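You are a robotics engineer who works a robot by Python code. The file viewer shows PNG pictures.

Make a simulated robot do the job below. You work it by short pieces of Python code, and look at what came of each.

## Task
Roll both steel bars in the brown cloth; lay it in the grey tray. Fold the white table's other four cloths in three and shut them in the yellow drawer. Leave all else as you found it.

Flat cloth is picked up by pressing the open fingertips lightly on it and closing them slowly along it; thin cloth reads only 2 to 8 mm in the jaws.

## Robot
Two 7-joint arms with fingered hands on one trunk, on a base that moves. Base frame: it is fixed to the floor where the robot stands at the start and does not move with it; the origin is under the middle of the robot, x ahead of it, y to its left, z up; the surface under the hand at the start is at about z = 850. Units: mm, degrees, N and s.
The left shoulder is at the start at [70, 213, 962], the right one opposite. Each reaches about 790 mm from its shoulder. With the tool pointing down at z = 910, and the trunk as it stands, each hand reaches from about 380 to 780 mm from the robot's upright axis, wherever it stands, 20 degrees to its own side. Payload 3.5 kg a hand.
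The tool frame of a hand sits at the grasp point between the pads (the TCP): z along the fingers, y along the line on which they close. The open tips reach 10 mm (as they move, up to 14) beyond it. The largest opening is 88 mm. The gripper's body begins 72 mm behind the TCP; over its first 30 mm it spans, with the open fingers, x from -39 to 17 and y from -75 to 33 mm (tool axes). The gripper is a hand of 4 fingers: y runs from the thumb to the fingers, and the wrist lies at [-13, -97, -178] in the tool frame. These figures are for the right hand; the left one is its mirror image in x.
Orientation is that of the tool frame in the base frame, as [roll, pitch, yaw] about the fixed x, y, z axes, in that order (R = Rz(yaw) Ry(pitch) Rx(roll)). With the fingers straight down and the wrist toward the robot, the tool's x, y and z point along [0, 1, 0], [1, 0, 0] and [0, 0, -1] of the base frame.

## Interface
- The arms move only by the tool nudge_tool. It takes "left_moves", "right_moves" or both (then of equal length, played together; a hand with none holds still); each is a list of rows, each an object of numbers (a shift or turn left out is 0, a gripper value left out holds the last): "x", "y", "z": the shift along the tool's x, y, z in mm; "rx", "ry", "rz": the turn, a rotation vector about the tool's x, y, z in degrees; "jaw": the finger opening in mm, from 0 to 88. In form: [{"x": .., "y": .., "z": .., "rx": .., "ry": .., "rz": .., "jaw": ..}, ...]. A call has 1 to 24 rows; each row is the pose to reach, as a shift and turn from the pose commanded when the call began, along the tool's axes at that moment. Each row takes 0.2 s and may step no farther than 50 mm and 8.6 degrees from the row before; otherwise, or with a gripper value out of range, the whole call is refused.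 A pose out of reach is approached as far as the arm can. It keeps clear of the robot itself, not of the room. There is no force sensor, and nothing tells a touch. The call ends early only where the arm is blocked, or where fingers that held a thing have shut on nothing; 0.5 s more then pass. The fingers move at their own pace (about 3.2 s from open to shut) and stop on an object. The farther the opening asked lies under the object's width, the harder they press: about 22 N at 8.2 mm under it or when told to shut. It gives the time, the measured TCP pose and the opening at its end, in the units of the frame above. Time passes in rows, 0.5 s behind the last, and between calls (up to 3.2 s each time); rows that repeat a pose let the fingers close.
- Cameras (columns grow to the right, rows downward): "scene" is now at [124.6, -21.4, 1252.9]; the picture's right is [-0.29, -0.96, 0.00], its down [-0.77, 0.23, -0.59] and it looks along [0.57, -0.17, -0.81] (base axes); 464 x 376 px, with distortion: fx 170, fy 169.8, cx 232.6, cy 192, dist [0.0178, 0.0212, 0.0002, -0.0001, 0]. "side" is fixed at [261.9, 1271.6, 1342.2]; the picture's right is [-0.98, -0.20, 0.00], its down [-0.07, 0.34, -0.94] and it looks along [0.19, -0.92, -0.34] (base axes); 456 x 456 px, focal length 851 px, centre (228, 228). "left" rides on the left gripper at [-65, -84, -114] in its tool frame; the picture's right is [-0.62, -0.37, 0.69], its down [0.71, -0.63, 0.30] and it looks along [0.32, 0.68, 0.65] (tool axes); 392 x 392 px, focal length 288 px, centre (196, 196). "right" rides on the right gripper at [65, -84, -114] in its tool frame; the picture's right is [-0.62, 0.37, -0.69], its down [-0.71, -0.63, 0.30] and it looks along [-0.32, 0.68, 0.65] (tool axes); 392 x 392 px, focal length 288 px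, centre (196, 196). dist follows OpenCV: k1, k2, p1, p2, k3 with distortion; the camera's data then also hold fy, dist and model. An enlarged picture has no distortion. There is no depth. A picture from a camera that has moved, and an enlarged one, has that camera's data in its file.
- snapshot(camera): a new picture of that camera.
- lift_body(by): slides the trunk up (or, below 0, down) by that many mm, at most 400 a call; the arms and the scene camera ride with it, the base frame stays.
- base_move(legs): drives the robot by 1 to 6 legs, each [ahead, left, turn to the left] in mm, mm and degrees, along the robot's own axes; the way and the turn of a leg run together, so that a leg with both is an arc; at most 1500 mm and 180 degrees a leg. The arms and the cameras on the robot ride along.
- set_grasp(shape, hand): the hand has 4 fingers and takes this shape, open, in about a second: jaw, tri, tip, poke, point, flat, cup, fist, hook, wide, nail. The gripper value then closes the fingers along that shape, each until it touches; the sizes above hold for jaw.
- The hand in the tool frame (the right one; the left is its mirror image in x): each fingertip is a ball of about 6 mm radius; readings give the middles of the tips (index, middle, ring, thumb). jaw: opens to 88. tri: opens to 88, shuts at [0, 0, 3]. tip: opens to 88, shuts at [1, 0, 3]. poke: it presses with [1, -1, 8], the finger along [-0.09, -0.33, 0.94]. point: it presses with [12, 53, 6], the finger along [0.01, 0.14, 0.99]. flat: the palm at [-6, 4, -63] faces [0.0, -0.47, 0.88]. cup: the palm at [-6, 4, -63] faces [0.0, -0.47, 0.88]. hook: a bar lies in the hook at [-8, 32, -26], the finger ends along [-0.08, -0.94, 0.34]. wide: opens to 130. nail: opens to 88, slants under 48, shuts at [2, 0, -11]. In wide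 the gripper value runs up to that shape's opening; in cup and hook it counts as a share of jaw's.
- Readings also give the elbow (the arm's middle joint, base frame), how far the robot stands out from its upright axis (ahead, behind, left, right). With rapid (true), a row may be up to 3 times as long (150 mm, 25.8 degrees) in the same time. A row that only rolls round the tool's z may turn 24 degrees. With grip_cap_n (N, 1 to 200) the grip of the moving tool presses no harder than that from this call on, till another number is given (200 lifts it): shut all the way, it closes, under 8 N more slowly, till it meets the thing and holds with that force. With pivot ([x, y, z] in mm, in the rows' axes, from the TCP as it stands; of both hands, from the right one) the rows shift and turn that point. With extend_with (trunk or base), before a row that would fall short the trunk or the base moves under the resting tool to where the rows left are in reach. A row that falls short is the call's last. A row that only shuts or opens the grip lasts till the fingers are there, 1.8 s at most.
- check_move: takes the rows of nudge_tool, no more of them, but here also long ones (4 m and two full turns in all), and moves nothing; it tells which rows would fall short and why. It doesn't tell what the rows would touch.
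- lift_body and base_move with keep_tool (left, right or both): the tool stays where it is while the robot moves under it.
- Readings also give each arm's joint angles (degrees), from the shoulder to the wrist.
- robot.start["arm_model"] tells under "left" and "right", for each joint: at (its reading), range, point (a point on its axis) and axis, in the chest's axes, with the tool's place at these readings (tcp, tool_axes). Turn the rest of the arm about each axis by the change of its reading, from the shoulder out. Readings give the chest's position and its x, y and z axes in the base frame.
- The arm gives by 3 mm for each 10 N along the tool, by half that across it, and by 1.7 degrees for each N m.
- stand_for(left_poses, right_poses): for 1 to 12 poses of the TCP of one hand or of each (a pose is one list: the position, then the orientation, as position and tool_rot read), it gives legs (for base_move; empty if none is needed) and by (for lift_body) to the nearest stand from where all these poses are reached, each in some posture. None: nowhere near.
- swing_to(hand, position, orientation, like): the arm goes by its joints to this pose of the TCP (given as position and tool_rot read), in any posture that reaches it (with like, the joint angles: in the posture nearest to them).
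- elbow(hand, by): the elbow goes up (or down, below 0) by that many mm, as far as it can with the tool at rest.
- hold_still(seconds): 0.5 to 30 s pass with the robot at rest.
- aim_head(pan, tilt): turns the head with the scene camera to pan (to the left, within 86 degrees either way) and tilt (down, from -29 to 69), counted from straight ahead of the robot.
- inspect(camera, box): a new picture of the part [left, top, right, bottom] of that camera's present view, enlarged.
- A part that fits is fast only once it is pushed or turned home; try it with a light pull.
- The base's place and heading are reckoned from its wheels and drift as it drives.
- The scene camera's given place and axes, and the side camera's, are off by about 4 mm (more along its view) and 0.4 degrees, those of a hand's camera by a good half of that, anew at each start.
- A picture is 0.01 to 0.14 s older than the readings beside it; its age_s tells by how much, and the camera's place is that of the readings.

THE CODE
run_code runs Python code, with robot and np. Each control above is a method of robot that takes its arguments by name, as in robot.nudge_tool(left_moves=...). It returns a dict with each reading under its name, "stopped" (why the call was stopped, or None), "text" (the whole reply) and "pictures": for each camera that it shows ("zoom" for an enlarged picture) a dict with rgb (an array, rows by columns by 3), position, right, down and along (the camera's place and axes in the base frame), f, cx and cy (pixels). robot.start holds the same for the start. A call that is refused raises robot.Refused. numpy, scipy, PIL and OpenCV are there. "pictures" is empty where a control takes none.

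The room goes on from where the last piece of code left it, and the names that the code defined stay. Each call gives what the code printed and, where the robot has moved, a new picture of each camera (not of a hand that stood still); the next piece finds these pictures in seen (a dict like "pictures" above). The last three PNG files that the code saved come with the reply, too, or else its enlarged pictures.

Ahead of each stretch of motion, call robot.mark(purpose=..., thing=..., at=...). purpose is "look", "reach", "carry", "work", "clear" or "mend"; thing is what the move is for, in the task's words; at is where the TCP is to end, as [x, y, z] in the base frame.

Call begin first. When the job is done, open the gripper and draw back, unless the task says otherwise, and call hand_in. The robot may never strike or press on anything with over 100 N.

Request:
begin()

```text
The code runs in /workdir/runs/start0.
time_s: 0.0
left_position: [539.1, 162.9, 927.2]
left_tool_rot: [-179.9, -0.1, 90.4]
left_grip_width: 87.6
left_shape: jaw
left_fingertips: [[-5.1, 49.0, 2.1], [9.3, 50.3, 3.5], [22.3, 49.6, -0.3], [-0.4, -50.2, 1.2]]
left_joint angles: [151.3, 24.5, 43.1, 103.3, 50.6, -13.6, -15.4]
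left_elbow: [221.8, 317.1, 1194.0]
right_position: [493.3, -274.6, 915.3]
right_tool_rot: [179.6, 0.1, 89.6]
right_grip_width: 87.6
right_shape: jaw
right_fingertips: [[5.3, 48.6, 1.6], [-8.7, 50.0, 3.1], [-23.3, 49.7, 0.0], [-0.1, -50.2, 0.8]]
right_joint angles: [162.1, -15.0, -34.3, 116.2, -36.7, -13.2, -0.2]
right_elbow: [181.0, -152.0, 1229.7]
trunk travel left (down, up): [-525.0, 315.0]
robot x, y, heading: [-1.4, 2.7, 0.1]
stands out: [600.0, 260.0, 390.0, 320.0]
chest position: [2.5, 0.0, 961.4]
chest axes: [[1.0, 0.0, -0.0028], [0.0, 1.0, -0.0002], [0.0028, 0.0002, 1.0]]
head pan, tilt: [-16.9, 53.5]
at 0 s; pictures: scene, right, left, side
```

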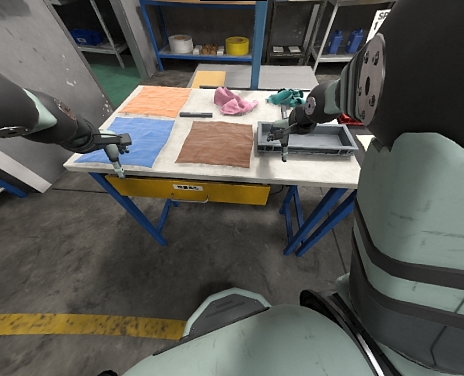

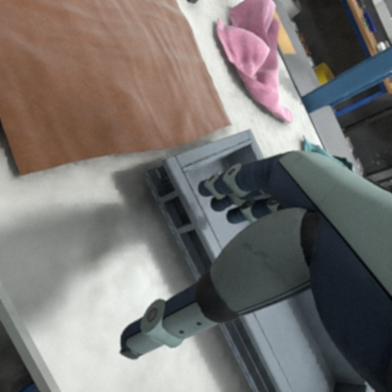

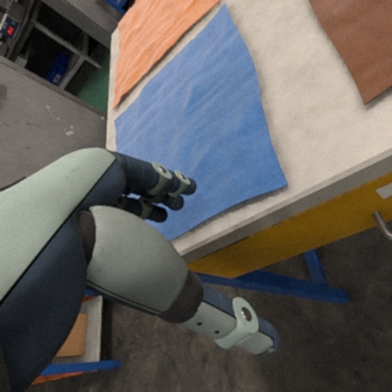

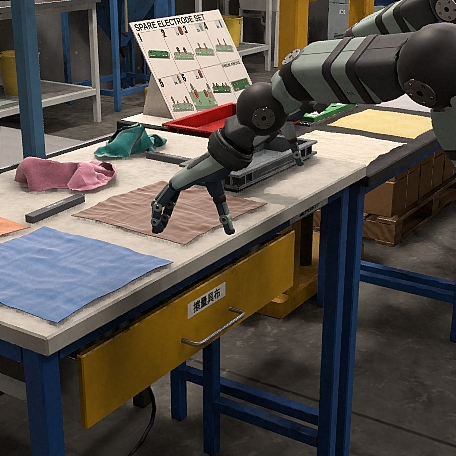

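```python
import numpy as np, cv2, pickle
from PIL import Image
print(robot.start.keys())
print(robot.start["arm_model"])
for k,v in robot.start['pictures'].items():
    print(k,{a:(b if a!='rgb' else b.shape) for a,b in v.items()})
def save(p,name,scale=1):
    im=p['rgb'] if isinstance(p,dict) else p
    if scale!=1: im=cv2.resize(im,None,fx=scale,fy=scale,interpolation=cv2.INTER_CUBIC)
    Image.fromarray(im).save(name)
z1=robot.inspect(camera='scene',box=[50,60,230,220])
print(z1['text'])
z2=robot.inspect(camera='scene',box=[170,60,390,220])
z3=robot.inspect(camera='side',box=[0,100,300,350])
for i,z in enumerate([z1,z2,z3]):
    p=z['pictures']['zoom']; print({a:(b if a!='rgb' else b.shape) for a,b in p.items()})
    save(p,f'z{i}.png',2)
```

```text
dict_keys(['stopped', 'text', 'time_s', 'left_position', 'left_tool_rot', 'left_grip_width', 'left_shape', 'left_fingertips', 'left_joint angles', 'left_elbow', 'right_position', 'right_tool_rot', 'right_grip_width', 'right_shape', 'right_fingertips', 'right_joint angles', 'right_elbow', 'trunk travel left (down, up)', 'robot x, y, heading', 'stands out', 'chest position', 'chest axes', 'head pan, tilt', 'pictures', 'arm_model'])
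{'left': {'at': [151.25, 24.49, 43.09, 103.35, 50.57, -13.59, -15.36], 'range': [[-66.0, 170.0], [-23.0, 147.0], [-147.0, 147.0], [2.0, 144.0], [-84.0, 84.0], [-115.0, 115.0], [-172.0, 172.0]], 'point': [[67.3, 145.2, 0.4], [67.3, 212.7, 0.4], [105.9, 249.4, 71.1], [218.3, 317.0, 233.3], [380.9, 169.3, 192.5], [436.4, 174.2, 146.4], [469.7, 174.5, 102.6]], 'axis': [[0.0, -1.0, -0.0002], [-0.8781, -0.0001, 0.4785], [-0.4355, -0.4144, -0.7992], [0.4551, 0.6646, -0.5926], [0.603, 0.2596, 0.7543], [0.217, -0.9633, 0.1581], [-0.6045, -0.0055, 0.7966]], 'slides': [False, False, False, False, False, False, False], 'tcp': [534.0, 162.6, -31.1], 'tool_axes': [[-0.0063, 1.0, 0.0021], [1.0, 0.0063, 0.0034], [0.0034, 0.0021, -1.0]]}, 'right': {'at': [162.14, -15.03, -34.31, 116.19, -36.7, -13.21, -0.23], 'range': [[-66.0, 170.0], [-23.0, 147.0], [-147.0, 147.0], [2.0, 144.0], [-84.0, 84.0], [-115.0, 115.0], [-172.0, 172.0]], 'point': [[67.3, -145.6, 0.3], [67.3, -213.1, 0.3], [93.3, -190.1, 81.8], [178.0, -152.3, 268.6], [332.8, -286.1, 178.8], [389.0, -286.6, 133.2], [422.6, -286.9, 89.7]], 'axis': [[0.0, -1.0, -0.0002], [0.9527, 0.0001, -0.304], [0.2936, 0.2592, 0.9201], [0.4719, 0.7978, -0.3753], [-0.6304, 0.0077, -0.7763], [-0.0099, -0.9999, -0.0019], [0.6116, -0.0046, -0.7912]], 'slides': [False, False, False, False, False, False, False], 'tcp': [488.1, -274.8, -43.4], 'tool_axes': [[0.0067, 1.0, -0.0006], [0.9999, -0.0067, 0.0123], [0.0123, -0.0007, -0.9999]]}}
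scene {'position': array([ 124.6,  -21.4, 1252.9]), 'right': array([-0.2905, -0.9569,  0.001 ]), 'down': array([-0.7708,  0.2334, -0.5928]), 'along': array([ 0.567 , -0.1729, -0.8053]), 'f': 170.0, 'cx': 232.6, 'cy': 192.0, 'fy': 169.8, 'dist': array([ 0.0178,  0.0212,  0.0002, -0.0001,  0.    ]), 'model': 'radial', 'age_s': 0.038, 'rgb': (376, 464, 3)}
right {'position': array([ 408.8, -208.5, 1027.5]), 'right': array([ 0.3594, -0.6215,  0.6962]), 'down': array([-0.6325, -0.7107, -0.308 ]), 'along': array([ 0.6862, -0.3296, -0.6484]), 'f': 288.4, 'cx': 196.0, 'cy': 196.0, 'age_s': 0.032, 'rgb': (392, 392, 3)}
left {'position': array([ 456.5,   97.9, 1040.8]), 'right': array([-0.3656, -0.6213, -0.693 ]), 'down': array([-0.6352,  0.7108, -0.3022]), 'along': array([ 0.6804,  0.3297, -0.6546]), 'f': 288.4, 'cx': 196.0, 'cy': 196.0, 'age_s': 0.021, 'rgb': (392, 392, 3)}
side {'position': array([ 261.9, 1271.6, 1342.2]), 'right': array([-0.9789, -0.2043,  0.    ]), 'down': array([-0.0701,  0.3358, -0.9393]), 'along': array([ 0.1919, -0.9195, -0.343 ]), 'f': 850.9, 'cx': 228.0, 'cy': 228.0, 'age_s': 0.041, 'rgb': (456, 456, 3)}
2.41 times; it has an f, cx and cy of its own
{'position': array([ 124.6,  -21.4, 1252.9]), 'right': array([-0.2905, -0.9569,  0.001 ]), 'down': array([-0.7708,  0.2334, -0.5928]), 'along': array([ 0.567 , -0.1729, -0.8053]), 'f': 409.3, 'cx': 445.5, 'cy': 312.8, 'age_s': 0.038, 'rgb': (380, 464, 3)}
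{'position': array([ 124.6,  -21.4, 1252.9]), 'right': array([-0.2905, -0.9569,  0.001 ]), 'down': array([-0.7708,  0.2334, -0.5928]), 'along': array([ 0.567 , -0.1729, -0.8053]), 'f': 366.4, 'cx': 134.4, 'cy': 299.5, 'age_s': 0.038, 'rgb': (380, 464, 3)}
{'position': array([ 261.9, 1271.6, 1342.2]), 'right': array([-0.9789, -0.2043,  0.    ]), 'down': array([-0.0701,  0.3358, -0.9393]), 'along': array([ 0.1919, -0.9195, -0.343 ]), 'f': 1293.4, 'cx': 346.6, 'cy': 232.6, 'age_s': 0.041, 'rgb': (456, 456, 3)}
at 0 s; pictures: z0.png, z1.png, z2.png
```

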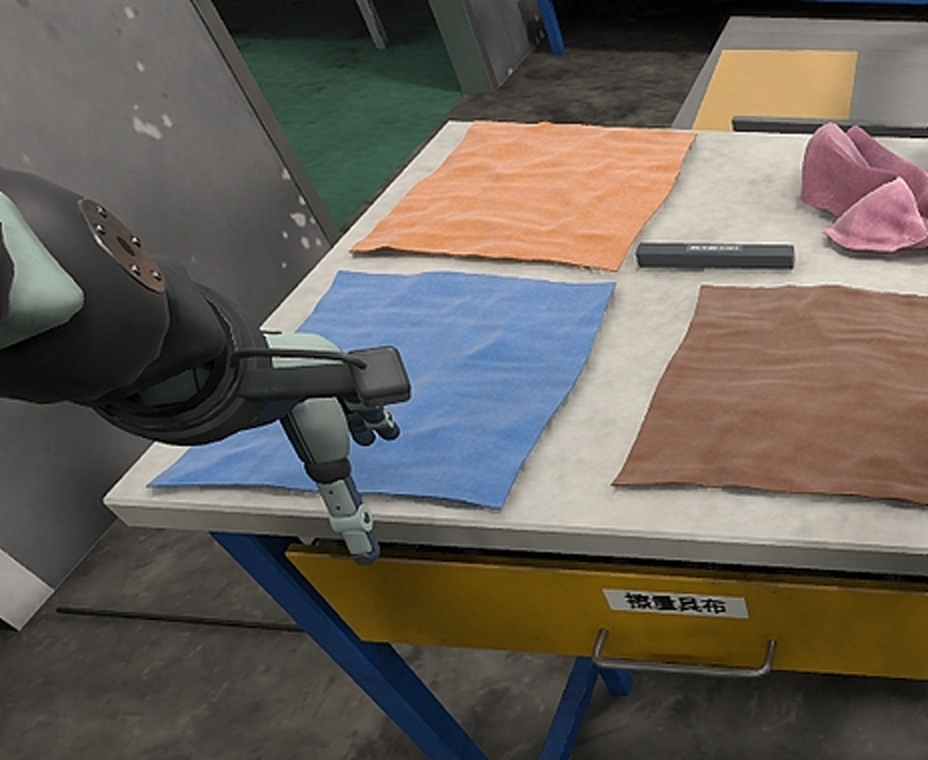

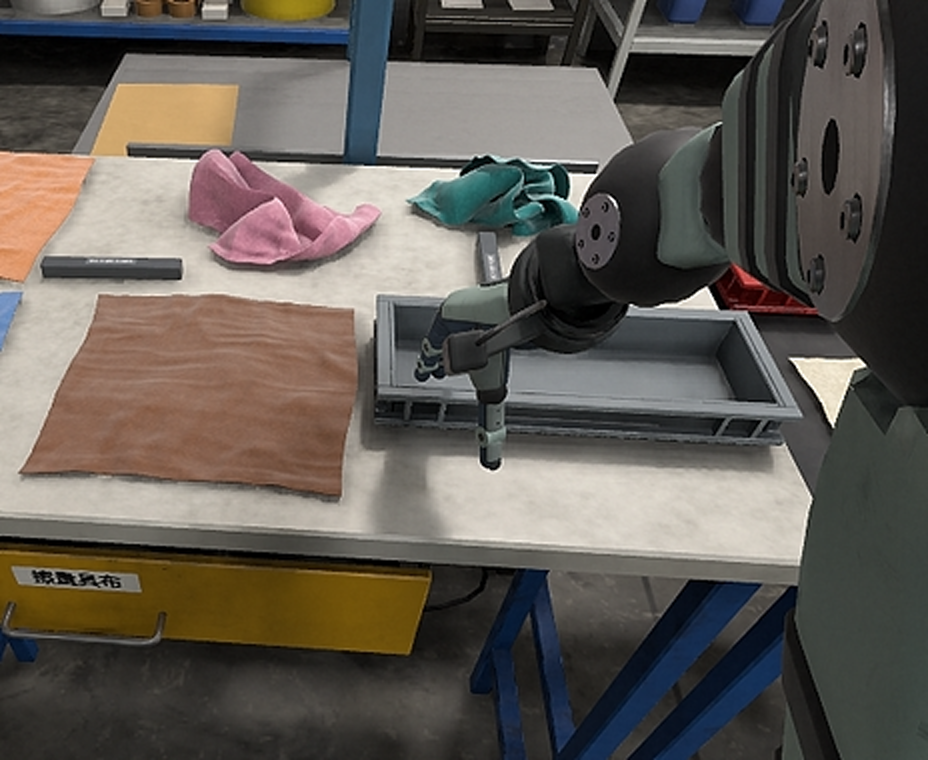

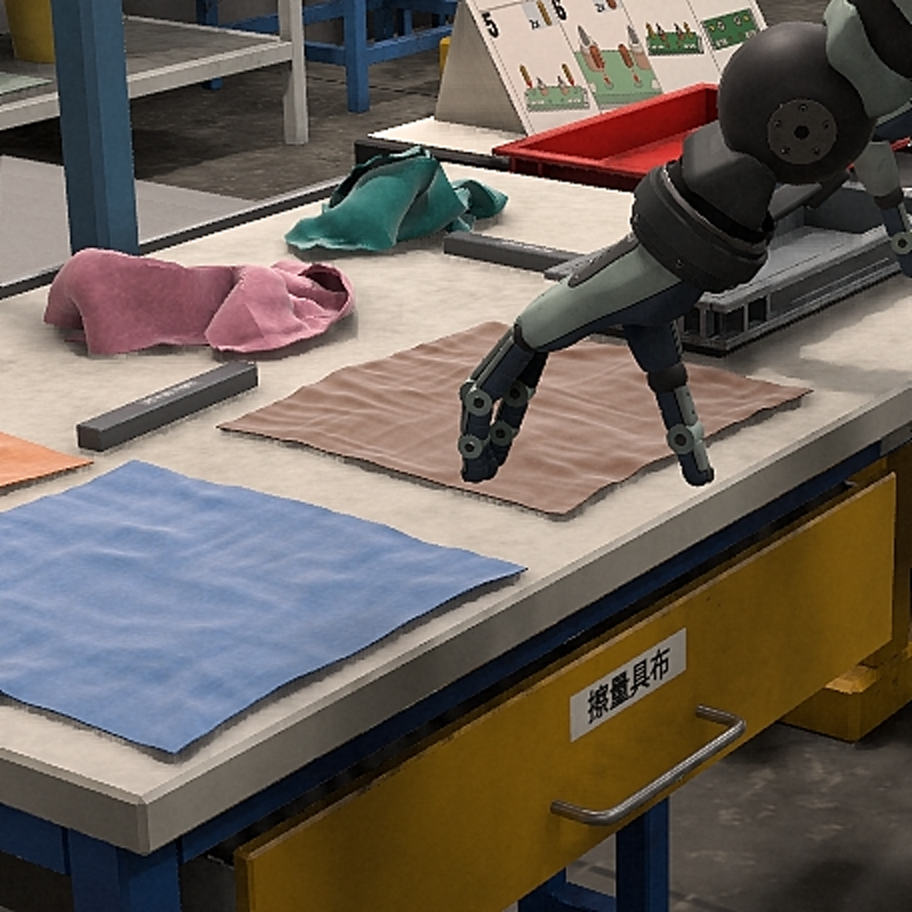

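```python
import numpy as np, cv2
from scipy.spatial.transform import Rotation as Rot
def ray(p,u,v):
    fx=p['f']; fy=p.get('fy',fx)
    if 'dist' in p:
        K=np.array([[fx,0,p['cx']],[0,fy,p['cy']],[0,0,1.]])
        x,y=cv2.undistortPoints(np.array([[[u,v]]],float),K,np.array(p['dist'])).ravel()
    else:
        x=(u-p['cx'])/fx; y=(v-p['cy'])/fy
    d=x*np.array(p['right'])+y*np.array(p['down'])+np.array(p['along'])
    return np.array(p['position'],float),d/np.linalg.norm(d)
def onz(p,u,v,z=850):
    o,d=ray(p,u,v); return o+d*(z-o[2])/d[2]
def proj(p,P):
    P=np.asarray(P,float); sh=P.shape[:-1]; P=P.reshape(-1,3)-np.array(p['position'])
    X=P@np.array(p['right']);Y=P@np.array(p['down']);Z=P@np.array(p['along'])
    Z=np.where(Z<1,np.nan,Z)
    x=X/Z;y=Y/Z
    if 'dist' in p:
        k1,k2,p1,p2,k3=p['dist']; r2=x*x+y*y; c=1+k1*r2+k2*r2*r2+k3*r2**3
        x,y=x*c+2*p1*x*y+p2*(r2+2*x*x), y*c+p1*(r2+2*y*y)+2*p2*x*y
    return np.stack([x*p['f']+p['cx'],y*p.get('fy',p['f'])+p['cy']],-1).reshape(sh+(2,))
def tri(*obs):
    A=np.zeros((3,3));b=np.zeros(3);rs=[]
    for p,u,v in obs:
        o,d=ray(p,u,v); M=np.eye(3)-np.outer(d,d); A+=M;b+=M@o; rs.append((o,M))
    X=np.linalg.solve(A,b)
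    return X.round(1),[round(float(np.linalg.norm(M@(X-o))),1) for o,M in rs]
def topview(ps,x0,x1,y0,y1,z=850,s=1.0,grid=50,name=None):
    # picture: up = +x, left = +y
    if isinstance(ps,dict): ps=[ps]
    xs=np.arange(x1,x0,-1/s); ys=np.arange(y1,y0,-1/s)
    P=np.stack(list(np.meshgrid(xs,ys,indexing='ij'))+[np.full((len(xs),len(ys)),z)],-1)
    out=np.zeros((len(xs),len(ys),3),np.uint8)
    for p in ps:
        uv=np.nan_to_num(proj(p,P),nan=-100).astype(np.float32)-0.0
        h,w=p['rgb'].shape[:2]
        ok=(uv[...,0]>=0)&(uv[...,0]<w-1)&(uv[...,1]>=0)&(uv[...,1]<h-1)
        im=cv2.remap(p['rgb'],uv[...,0],uv[...,1],cv2.INTER_CUBIC)
        out[ok]=im[ok]
    if grid:
        ov=out.copy()
        for x in range(int(np.ceil(x0/grid))*grid,int(x1),grid):
            r=int((x1-x)*s); cv2.line(ov,(0,r),(out.shape[1],r),(255,255,0),1)
        for y in range(int(np.ceil(y0/grid))*grid,int(y1),grid):
            c=int((y1-y)*s); cv2.line(ov,(c,0),(c,out.shape[0]),(255,255,0),1)
        out=cv2.addWeighted(ov,0.3,out,0.7,0)
        for x in range(int(np.ceil(x0/grid))*grid,int(x1),grid):
            r=int((x1-x)*s); cv2.putText(out,str(x),(2,r-2),0,0.4,(255,0,0),1)
        for y in range(int(np.ceil(y0/grid))*grid,int(y1),grid):
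            c=int((y1-y)*s); cv2.putText(out,str(y),(c+2,12),0,0.4,(255,0,0),1)
    if name: Image.fromarray(out).save(name)
    return out
def zoom(cam,box): return robot.inspect(camera=cam,box=[int(b) for b in box])['pictures']['zoom']
S0=robot.start['pictures']
zs=[zoom('scene',[x,y,x+90,y+74]) for x in (50,130,210,290) for y in (70,135)]
topview([S0['scene']]+zs,250,1250,-850,600,s=0.8,name='top.png')
topview(S0['side'],250,1250,-850,600,s=0.8,name='top2.png')
p1=z1['pictures']['zoom'];p2=z2['pictures']['zoom'];p3=z3['pictures']['zoom']
# triangulate
for n,a,b in [('blue near right',(p1,502/2,508/2),(p3,526/2,569/2)),('blue near left',(p1,148/2,486/2),(p3,175/2,753/2)),('blue far right',(p1,616/2,283/2),(p3,135/2,460/2)),
  ('brown near left',(p1,612/2,484/2),(p3,560/2,516/2)),('brown far left',(p1,701/2,285/2),(p3,217/2,427/2)),('brown near right',(p2,340/2,495/2),(p3,812/2,391/2)),('table corner',(p1,104/2,499/2),(p3,142/2,797/2)),('orange near right',(p1,617/2,269/2),(p3,92/2,463/2)),
  ('handle L root',(p1,603/2,634/2),(p3,556/2,806/2)),('handle R root',(p1,772/2,644/2),(p3,702/2,711/2)),('drawer top left',(p1,287/2,553/2),(p3,244/2,855/2)),('drawer top R',(p2,432/2,571/2),(p3,895/2,475/2)),('drawer bot R',(p2,412/2,653/2),(p3,891/2,640/2))]:
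    print(n,tri(a,b))
```

```text
blue near right (array([586.3, 118.3, 848.5]), [2.5, 2.5])
blue near left (array([675.7, 353.1, 851.7]), [2.2, 2.2])
blue far right (array([839.4,  15.2, 851.3]), [1.9, 1.9])
brown near left (array([588.2,  43.5, 848.4]), [2.5, 2.5])
brown far left (array([819.9, -56.4, 847.9]), [1.6, 1.6])
brown near right (array([ 492.1, -190.4,  847.9]), [2.6, 2.6])
table corner (array([677.5, 384.4, 846.6]), [2.4, 2.4])
orange near right (array([867. ,  12.4, 847.5]), [0.8, 0.8])
handle L root (array([578.9,  91.4, 702. ]), [4.3, 4.3])
handle R root (array([527.9, -41.1, 701.1]), [3.6, 3.6])
drawer top left (array([667.4, 303.9, 776.6]), [3.8, 3.8])
drawer top R (array([ 451.3, -264. ,  772.5]), [0.1, 0.1])
drawer bot R (array([ 447.7, -263.6,  656.2]), [3.8, 3.8])
at 0 s; pictures: top.png, top2.png
```

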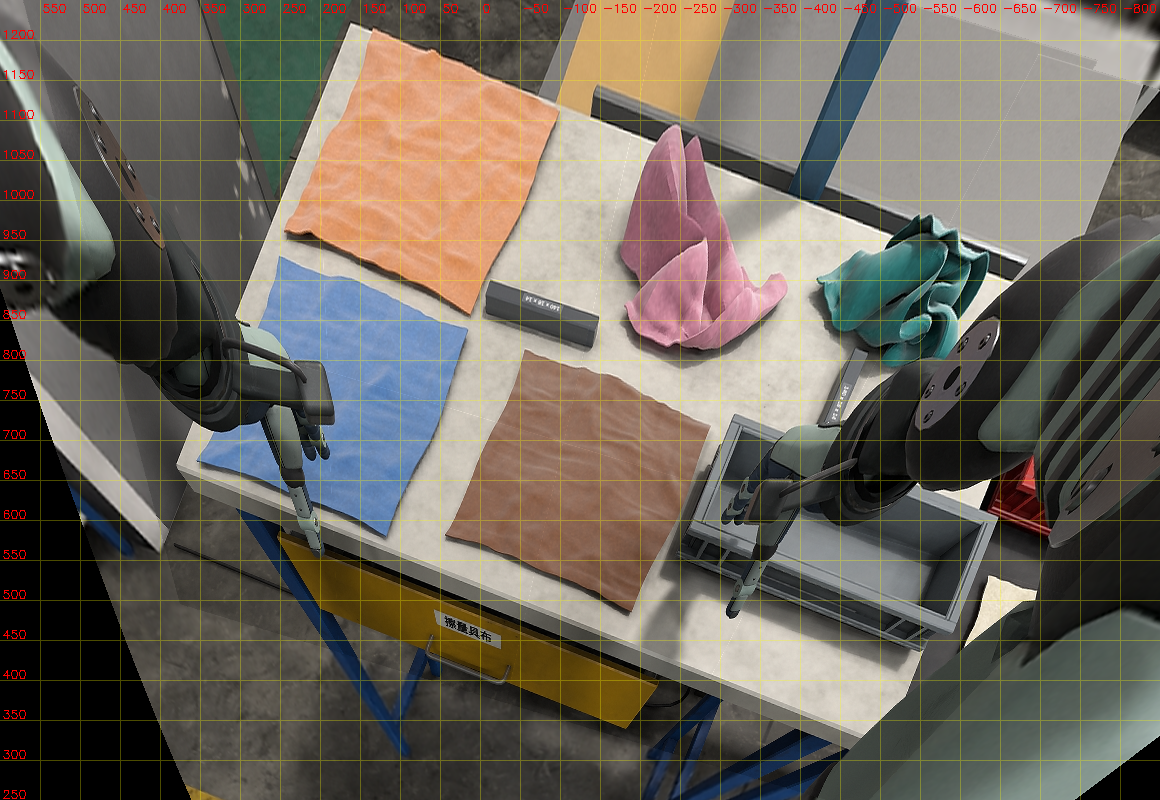

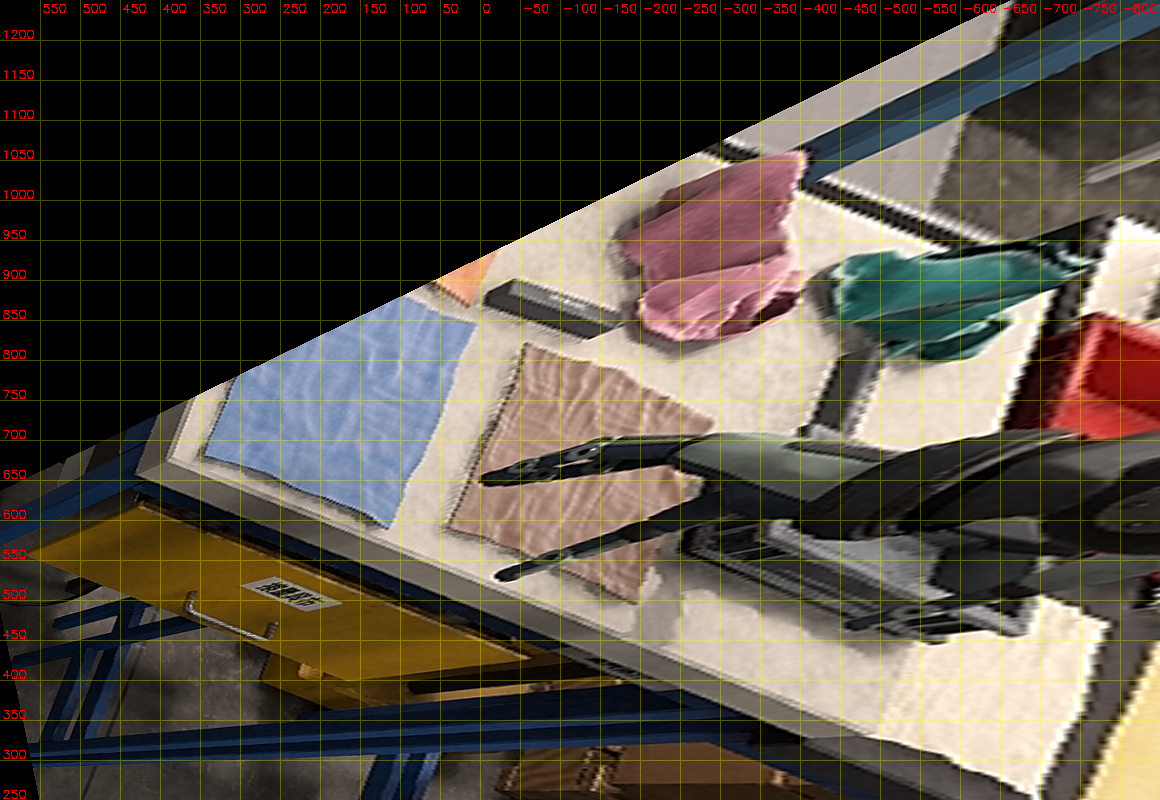

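```python
import time
def mosaic(ims,name,cols=2,scale=1):
    ims=[(i['rgb'] if isinstance(i,dict) else i) for i in ims]
    h=max(i.shape[0] for i in ims); w=max(i.shape[1] for i in ims)
    rows=(len(ims)+cols-1)//cols
    out=np.zeros((rows*h,cols*w,3),np.uint8)
    for k,i in enumerate(ims): out[(k//cols)*h:(k//cols)*h+i.shape[0],(k%cols)*w:(k%cols)*w+i.shape[1]]=i
    save(out,name,scale)
A=[zoom('scene',[170,90,230,140]),zoom('scene',[205,75,265,125]),zoom('scene',[258,75,318,125]),zoom('scene',[250,110,370,170])]
mosaic(A,'a.png',2,1.4)
B=[zoom('side',[15,180,95,260]),zoom('side',[10,130,120,240]),zoom('side',[90,100,200,210]),zoom('side',[210,110,330,230])]
mosaic(B,'b.png',2,1.4)
C=[zoom('side',[290,80,456,246]),zoom('side',[170,270,260,360]),zoom('scene',[150,270,330,376]),zoom('side',[0,280,176,456])]
mosaic(C,'c.png',2,1.4)
```

```text
at 0 s; pictures: a.png, b.png, c.png
```

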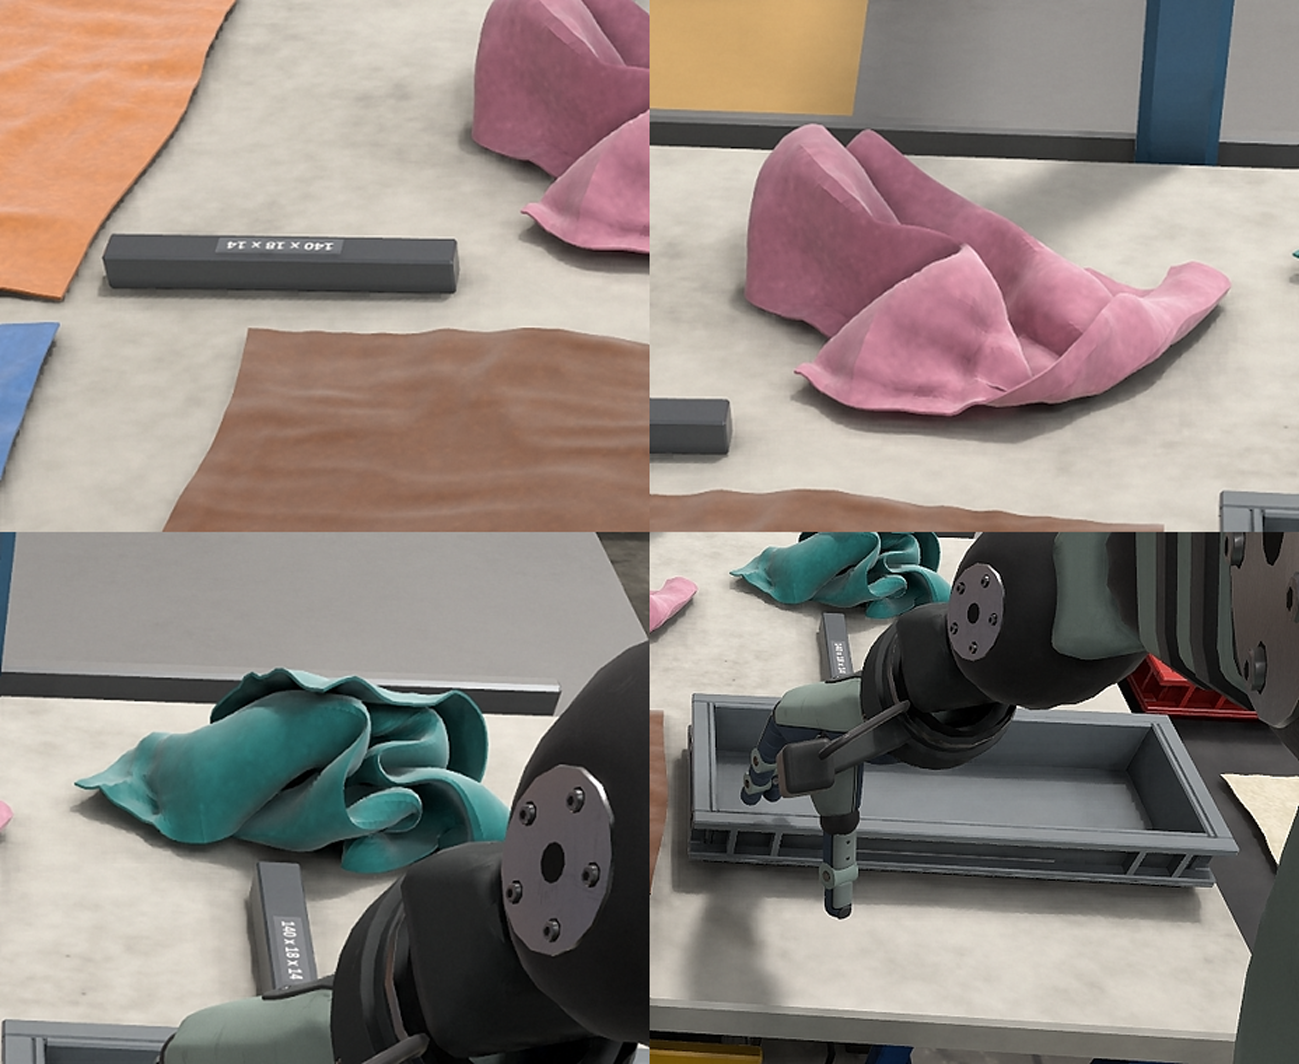

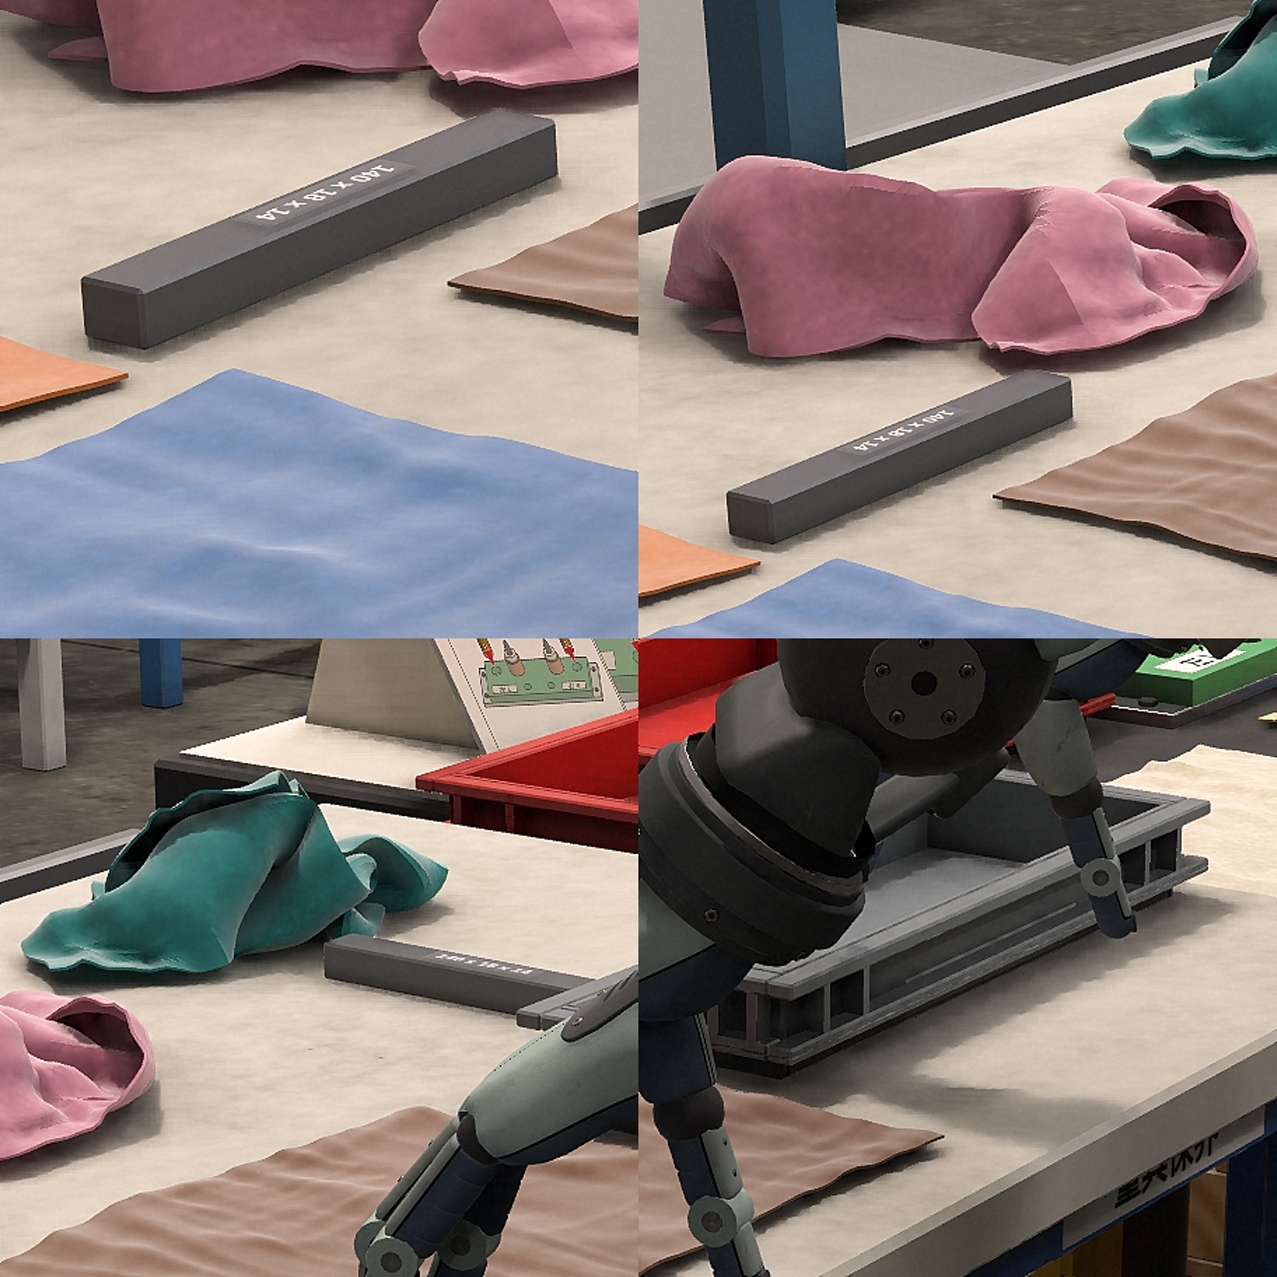

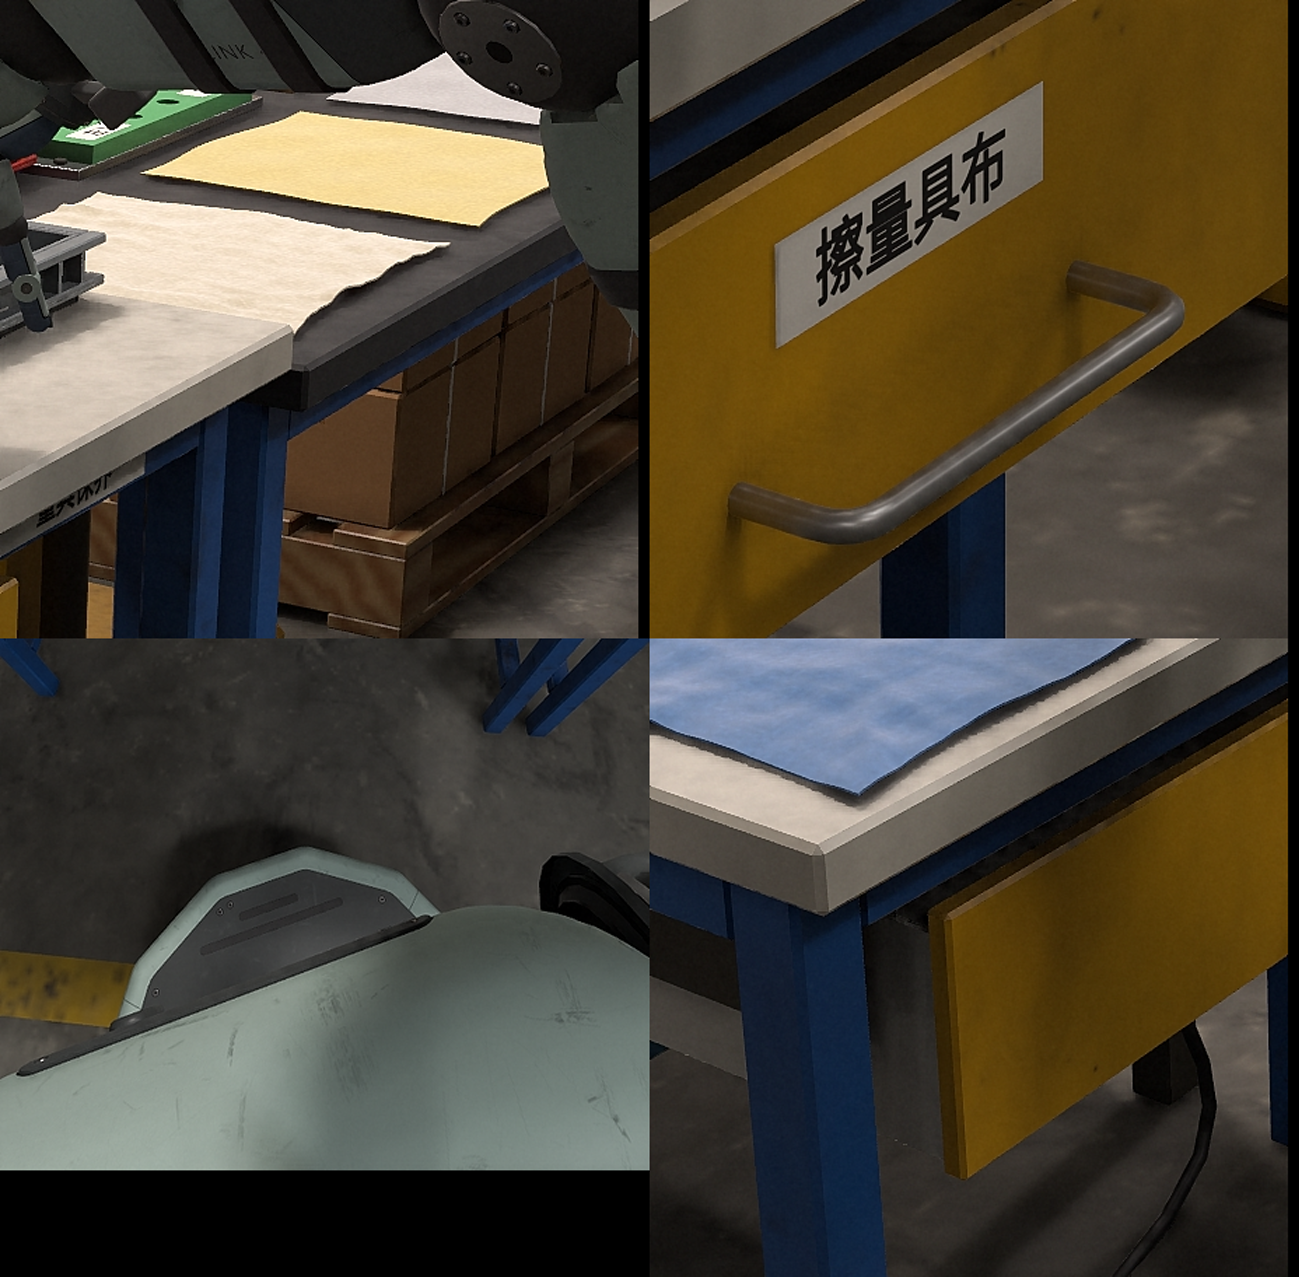

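```python
def M(ps,x,y,cols=2,scale=1.4):
    h=max(p['rgb'].shape[0] for p in ps); w=max(p['rgb'].shape[1] for p in ps)
    x=(x+.5)/scale-.5;y=(y+.5)/scale-.5
    k=int(y//h)*cols+int(x//w)
    return (ps[k],x%w,y%h)
print([p['rgb'].shape for p in A+B+C])
e1=onz(p1,105/2,499/2,847); e2=onz(p2,797/2,563/2,847)
print(e1,e2,np.degrees(np.arctan2(*(e1-e2)[:2])))
e1=onz(p3,146/2,794/2,847); e2=onz(*M(C,288,326),847)
print(e1,e2,np.degrees(np.arctan2(*(e1-e2)[:2])))
print('bar1 near-left-top',tri(M(A,104,259),M(B,143,291)))
print('bar1 near-left-bot',tri(M(A,107,288),M(B,146,349)))
print('bar1 far-left-top',tri(M(A,110,235),M(B,83,280)))
print('bar1 near-right-top',tri(M(A,455,263),M(B,556,120)))
print('bar1 near-right-bot',tri(M(A,455,293),M(B,557,175)))
print('bar2 far-left-top',tri(M(A,257,863),M(B,325,942)))
print('tray near-left-top',tri(M(A,690,823),M(B,782,985)))
print('tray near-right-top',tri(M(A,1240,849),M(B,1211,802)))
print('tray far-left-top',tri(M(A,692,695),M(B,517,1010)))
print('pink corner',tri(M(A,796,370),M(B,993,346)))
```

```text
[(380, 464, 3), (380, 464, 3), (380, 464, 3), (380, 464, 3), (456, 456, 3), (456, 456, 3), (456, 456, 3), (456, 456, 3), (456, 456, 3), (456, 456, 3), (380, 464, 3), (456, 456, 3)]
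[672.8229532  381.78194514 847.        ] [ 331.60495111 -478.93136883  847.        ] 21.625171975502578
[679.6383607  378.85184685 847.        ] [ 333.88108407 -500.40784314  847.        ] 21.466578816070818
bar1 near-left-top (array([869.5,  -7.6, 858.7]), [2.1, 2.1])
bar1 near-left-bot (array([869.2,  -5.8, 846.4]), [1.8, 1.8])
bar1 far-left-top (array([885.6, -12. , 859. ]), [1.6, 1.6])
bar1 near-right-top (array([ 827.3, -142.8,  857.6]), [2.0, 2.0])
bar1 near-right-bot (array([ 827.4, -141.6,  844.7]), [1.8, 1.8])
bar2 far-left-top (array([ 806.7, -462.5,  856.4]), [2.0, 2.0])
tray near-left-top (array([ 558.1, -241.2,  882.2]), [3.9, 3.9])
tray near-right-top (array([ 440. , -554.1,  878.7]), [2.5, 2.5])
tray far-left-top (array([ 686.1, -294. ,  883. ]), [2.5, 2.5])
pink corner (array([ 869.1, -180.9,  853.1]), [2.6, 2.6])
at 0 s; pictures: none, as the robot has not moved
```

```python
from scipy.optimize import least_squares
TH=np.radians(-21.55)
RT=Rot.from_euler('z',TH).as_matrix()   # table axes in base frame
def W(p): return RT@np.asarray(p,float)
def T(p): return RT.T@np.asarray(p,float)
R0=np.array([[0,1,0],[1,0,0],[0,0,-1.]])  # columns tool x,y,z (symmetric)
def ori(yaw=0,pitch=0,roll=0):
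    # in table frame; pitch>0: fingers point ahead; roll>0: about the closing line
    return Rot.from_euler('z',yaw,degrees=True).as_matrix()@Rot.from_euler('y',-pitch,degrees=True).as_matrix()@Rot.from_euler('x',roll,degrees=True).as_matrix()@R0
AM=robot.start['arm_model']
def fk(h,q,full=False):
    m=AM[h]; R=np.eye(3); t=np.zeros(3); pts=[]
    for i in range(7):
        p=np.array(m['point'][i]); ax=np.array(m['axis'][i]); ax=ax/np.linalg.norm(ax)
        pts.append(R@p+t)
        Ri=Rot.from_rotvec(ax*np.radians(q[i]-m['at'][i])).as_matrix()
        t=t+R@(p-Ri@p); R=R@Ri
    P=R@np.array(m['tcp'])+t; Rt=R@np.array(m['tool_axes']).T
    return (P,Rt,pts) if full else (P,Rt)
def ik(h,P,R,q0=None,wq=0.02):
    m=AM[h]; rg=np.array(m['range']); q0=np.array(m['at'] if q0 is None else q0,float)
    q0=np.clip(q0,rg[:,0]+2.1,rg[:,1]-2.1)
    def f(q):
        p,r=fk(h,q); return np.r_[p-P,Rot.from_matrix(r@R.T).as_rotvec()*200,wq*(q-q0)]
    s=least_squares(f,q0,bounds=(rg[:,0]+2,rg[:,1]-2),max_nfev=60)
    return s.x,np.linalg.norm(s.fun[:6])
def test(h,p,R,stand,lift,q0=None):
    P=np.array(p,float)-np.array([stand[0]+2.5,stand[1],961.4+lift])
    q,e=ik(h,P,R,q0); el=fk(h,q,True)[2][3]
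    return f"{h} err {e:.1f} q {q.round(0)} elbow {el.round(0)}"
for n,p in dict(bar1NL=[869.5,-7.6,858],bar1NR=[827.3,-142.8,858],bar2FL=[806.7,-462.5,857]).items(): print(n,T(p).round(1))
for pt in [(257,863),(299,863),(273,990),(316,985)]: print(T(onz(*M(A,*pt),859)).round(1))
for pt in [(104,259),(110,235),(455,263),(455,238)]: print(T(onz(*M(A,*pt),859)).round(1))
for lift in (100,200):
  for stand in [(220,60),(250,90)]:
    print(lift,stand)
    for y in (90,-90): print(' bar2',y,test('right',[850,-143,858],ori(y),stand,lift))
    print(' bar1',test('left',[825,242,858],ori(4),stand,lift))
    print(' place',test('right',[620,127,858],ori(0),stand,lift))
    print(' near',test('right',[540,30,855],ori(0),stand,lift))
    print(' near',test('left',[540,225,855],ori(0),stand,lift))
print(robot.stand_for(right_poses=[list(W([850,-143,858]))+list(Rot.from_matrix(RT@ori(90)).as_euler('xyz',degrees=True))],left_poses=[list(W([825,242,858]))+list(Rot.from_matrix(RT@ori(4)).as_euler('xyz',degrees=True))])['text'])
```

```text
bar1NL [811.5 312.3 858. ]
bar1NR [821.9 171.1 858. ]
bar2FL [ 920.2 -133.9  857. ]
[ 910.5 -132.3  859. ]
[ 912.  -149.9  859. ]
[ 812.8 -130.   859. ]
[ 817.8 -147.1  859. ]
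[806.7 310.6 859. ]
[824.8 313.  859. ]
[815.4 169.8 859. ]
[834.1 172.7 859. ]
100 (220, 60)
 bar2 90 right err 0.1 q [ 98.  18.  29.  29. -24. -78. -78.] elbow [ 353. -292.   17.]
 bar2 -90 right err 0.1 q [ 93. -21. -25.  21.  59. -79.  49.] elbow [ 348. -119.   -9.]
 bar1 left err 0.0 q [125.  21.  36.  93.  38.   5. -16.] elbow [310. 304. 144.]
 place right err 0.1 q [143. -21.  56. 115.  48.   1.  41.] elbow [238. -85. 206.]
 near right err 10.1 q [126.  -5.  76. 142.  82.  10.  56.] elbow [ 308. -159.  165.]
 near left err 63.6 q [117.  37.  74. 142.  82.   9.  14.] elbow [296. 366. 110.]
100 (250, 90)
 bar2 90 right err 0.1 q [105.  24.  16.  42. -42. -70. -67.] elbow [ 338. -324.   46.]
 bar2 -90 right err 0.0 q [117. -21. -11.  63.  33. -58.  75.] elbow [ 328. -112.  100.]
 bar1 left err 0.0 q [127.  19.  39. 101.  42.   8.  -9.] elbow [307. 292. 156.]
 place right err 0.1 q [151. -21.  56. 126.  43.   4.  48.] elbow [211. -85. 226.]
 near right err 40.8 q [126.  -6.  77. 142.  82.   2.  56.] elbow [ 304. -154.  168.]
 near left err 75.8 q [122.  17.  73. 142.  82.   2.  33.] elbow [319. 271. 146.]
200 (220, 60)
 bar2 90 right err 0.9 q [  83.   13.   37.   14.   -4.  -78. -100.] elbow [ 354. -262.  -59.]
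 bar2 -90 right err 0.1 q [ 90. -21. -23.  33.  33. -67.  79.] elbow [ 347. -118.  -25.]
 bar1 left err 0.0 q [112.  19.  34.  89.  31.  14. -17.] elbow [340. 295.  84.]
 place right err 0.1 q [114. -21.  55. 108.  65.  20.  38.] elbow [317. -85.  96.]
 near right err 0.1 q [116. -21.  54. 137.  75.  31.  68.] elbow [315. -86. 101.]
 near left err 37.6 q [ 97.  29.  58. 142.  82.  47.  26.] elbow [337. 334.  20.]
200 (250, 90)
 bar2 90 right err 0.1 q [ 91.  22.  21.  34. -35. -66. -78.] elbow [ 345. -315.  -22.]
 bar2 -90 right err 0.0 q [103. -21. -15.  58.  27. -53.  85.] elbow [ 345. -114.   35.]
 bar1 left err 0.0 q [113.  17.  35.  96.  35.  19. -10.] elbow [340. 283.  93.]
 place right err 0.1 q [117. -21.  55. 119.  66.  23.  48.] elbow [312. -85. 108.]
 near right err 15.3 q [111. -21.  54. 142.  82.  30.  75.] elbow [323. -85.  80.]
 near left err 49.3 q [104.  -3.  48. 142.  82.  39.  59.] elbow [356. 175.  55.]
legs: [[300.0, -75.0, 0.0]]
by: 100.0
at 0 s; pictures: scene, side
```

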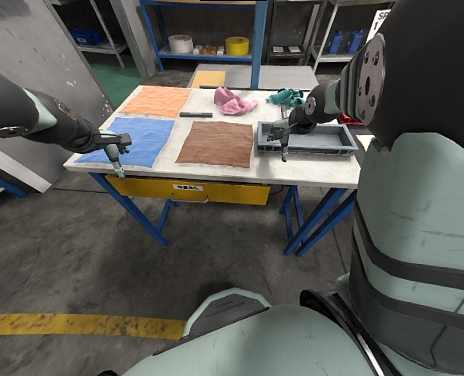

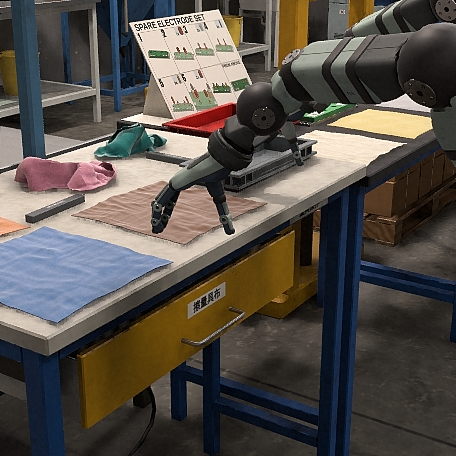

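```python
def ikm(h,P,R,q0):
    m=AM[h]; rg=np.array(m['range']); mid=rg.mean(1); half=(rg[:,1]-rg[:,0])/2
    def f(q):
        p,r=fk(h,q); return np.r_[p-P,Rot.from_matrix(r@R.T).as_rotvec()*200,0.7*((q-mid)/half)**4]
    s=least_squares(f,np.clip(q0,rg[:,0]+1,rg[:,1]-1),bounds=(rg[:,0],rg[:,1]),max_nfev=40)
    return s.x,np.linalg.norm(s.fun[:6]),np.min(np.minimum(s.x-rg[:,0],rg[:,1]-s.x))
t0=time.time()
for lift in (100,200,300):
    print('lift',lift)
    for y in (0,100,200,300):
        out=[]
        for x in (300,350,400,500,600,700,750):
            q,e,mg=ikm('left',np.array([x-2.5,y,855-961.4-lift]),ori(0),[90,30,0,90,0,20,0])
            out.append(f"{x}:{mg:3.0f}" if e<2 else f"{x}:  X")
        print(' y',y,' '.join(out))
    q,e,mg=ikm('left',np.array([450-2.5,100,855-961.4-lift]),ori(0),[90,30,0,90,0,20,0]); print(q.round(),e,fk('left',q,True)[2][3].round())
print(time.time()-t0)
```

```text
lift 100
 y 0 300:  1 350:  9 400: 18 500: 24 600: 19 700:  5 750:  X
 y 100 300:  X 350:  X 400:  4 500: 27 600: 36 700: 25 750: 10
 y 200 300:  X 350:  X 400:  0 500: 23 600: 46 700: 36 750: 24
 y 300 300:  X 350:  X 400:  4 500: 24 600: 41 700: 44 750: 10
[133.  16.  47. 129.  53.  19.  14.] 0.006075317766866262 [292. 274. 184.]
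lift 200
 y 0 300:  X 350:  5 400: 13 500: 17 600: 18 700:  1 750:  X
 y 100 300:  X 350:  2 400: 11 500: 32 600: 34 700: 24 750:  X
 y 200 300:  X 350:  X 400:  6 500: 28 600: 45 700: 36 750:  X
 y 300 300:  X 350:  2 400: 11 500: 31 600: 55 700: 44 750:  X
[115.  12.  42. 123.  50.  35.  12.] 0.0022957803672131495 [341. 257. 106.]
lift 300
 y 0 300: 16 350:  6 400: 16 500: 21 600: 18 700:  X 750:  X
 y 100 300: 10 350: 18 400: 25 500: 36 600: 32 700: 12 750:  X
 y 200 300:  6 350: 12 400: 20 500: 39 600: 43 700: 28 750:  X
 y 300 300: 11 350: 17 400: 24 500: 42 600: 49 700: 21 750:  X
[ 96.  13.  41. 110.  42.  46.   0.] 0.0026500577136440826 [360. 261.   9.]
4.250324487686157
at 0 s; pictures: none, as the robot has not moved
```

```python
robot.mark(purpose="reach",thing="steel bars",at=[800,-250,1185])
r=robot.lift_body(by=270); print(r['stopped'])
r=robot.base_move(legs=[[275,-3,-21.65]]); print(r['stopped'])
r=robot.aim_head(pan=0,tilt=58)
print(r['text'])
```

```text
None
None
time_s: 7.1
left_position: [827.3, -100.1, 1196.9]
left_tool_rot: [-179.8, -0.1, 68.9]
left_grip_width: 87.6
left_shape: jaw
left_fingertips: [[-5.1, 49.0, 2.1], [9.3, 50.3, 3.5], [22.3, 49.6, -0.3], [-0.4, -50.2, 1.2]]
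left_joint angles: [151.3, 24.5, 43.1, 103.4, 50.6, -13.7, -15.4]
left_elbow: [587.1, 160.1, 1464.0]
right_position: [624.4, -490.3, 1185.1]
right_tool_rot: [179.7, 0.1, 68.1]
right_grip_width: 87.8
right_shape: jaw
right_fingertips: [[5.3, 48.6, 1.6], [-8.7, 50.0, 3.1], [-23.3, 49.7, 0.0], [-0.1, -50.2, 0.8]]
right_joint angles: [162.2, -15.1, -34.2, 116.2, -36.6, -13.3, -0.2]
right_elbow: [378.1, -262.0, 1500.2]
trunk travel left (down, up): [-795.0, 45.0]
robot x, y, heading: [263.0, -53.2, -21.7]
stands out: [600.0, 260.0, 390.0, 320.0]
chest position: [268.7, -55.6, 1231.3]
chest axes: [[0.9306, -0.366, -0.0031], [0.366, 0.9306, -0.0001], [0.0029, -0.0011, 1.0]]
head pan, tilt: [-0.1, 58.1]
at 7 s; pictures: scene, right, left, side
```

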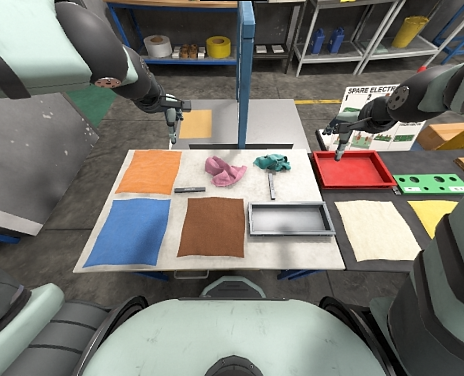

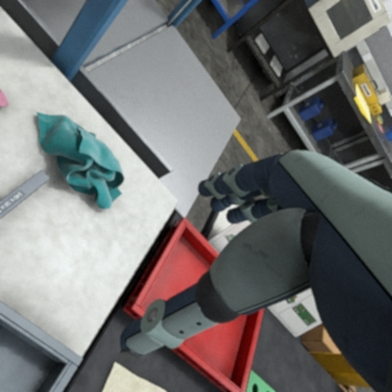

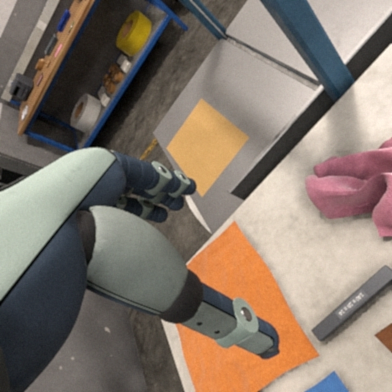

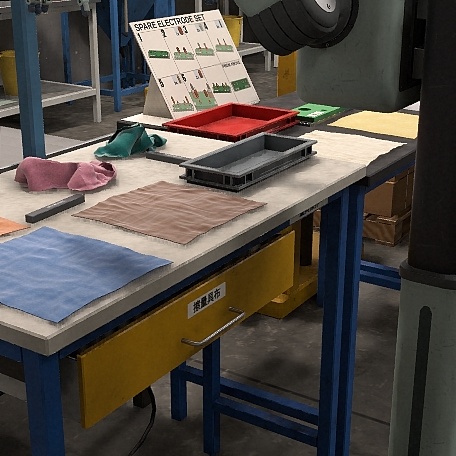

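```python
def toT(p):
    q=dict(p)
    for k in ('position','right','down','along'): q[k]=RT.T@np.array(p[k],float)
    return q
def zoomT(cam,box): return toT(zoom(cam,box))
def snapT(cam):
    r=robot.snapshot(camera=cam); return toT(r['pictures'][cam])
def region(cam,a0,a1,b0,b1,z=848,zt=None,base=None):
    p=base or snapT(cam)
    P=[[a,b,zz] for a in (a0,(a0+a1)/2,a1) for b in (b0,(b0+b1)/2,b1) for zz in ((z,zt) if zt else (z,))]
    uv=proj(p,P); h,w=p['rgb'].shape[:2]
    lo=np.clip(np.nanmin(uv,0)-2,0,[w-8,h-8]); hi=np.clip(np.nanmax(uv,0)+2,lo+8,[w,h])
    return p,lo,hi
def tmap(a0,a1,b0,b1,z=848,s=1.0,name='top.png',cam='scene',grid=50,tile=(100,82)):
    p,lo,hi=region(cam,a0,a1,b0,b1,z)
    nx=int(np.ceil((hi[0]-lo[0])/tile[0])); ny=int(np.ceil((hi[1]-lo[1])/tile[1]))
    xs=np.linspace(lo[0],hi[0],nx+1); ys=np.linspace(lo[1],hi[1],ny+1)
    h,w=p['rgb'].shape[:2]
    ps=[p]+[zoomT(cam,[max(xs[i]-2,0),max(ys[j]-2,0),min(xs[i+1]+2,w),min(ys[j+1]+2,h)]) for i in range(nx) for j in range(ny)]
    topview(ps,a0,a1,b0,b1,z,s,grid,name); return ps
def view(cam,a0,a1,b0,b1,z=848,zt=900):
    p,lo,hi=region(cam,a0,a1,b0,b1,z,zt); return zoomT(cam,[lo[0],lo[1],hi[0],hi[1]])
ps1=tmap(450,1120,-400,650,s=1.3)
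ps=tmap(740,950,-200,350,z=860,s=2.4,name='top2.png',grid=20)
```

```text
at 7 s; pictures: top.png, top2.png
```

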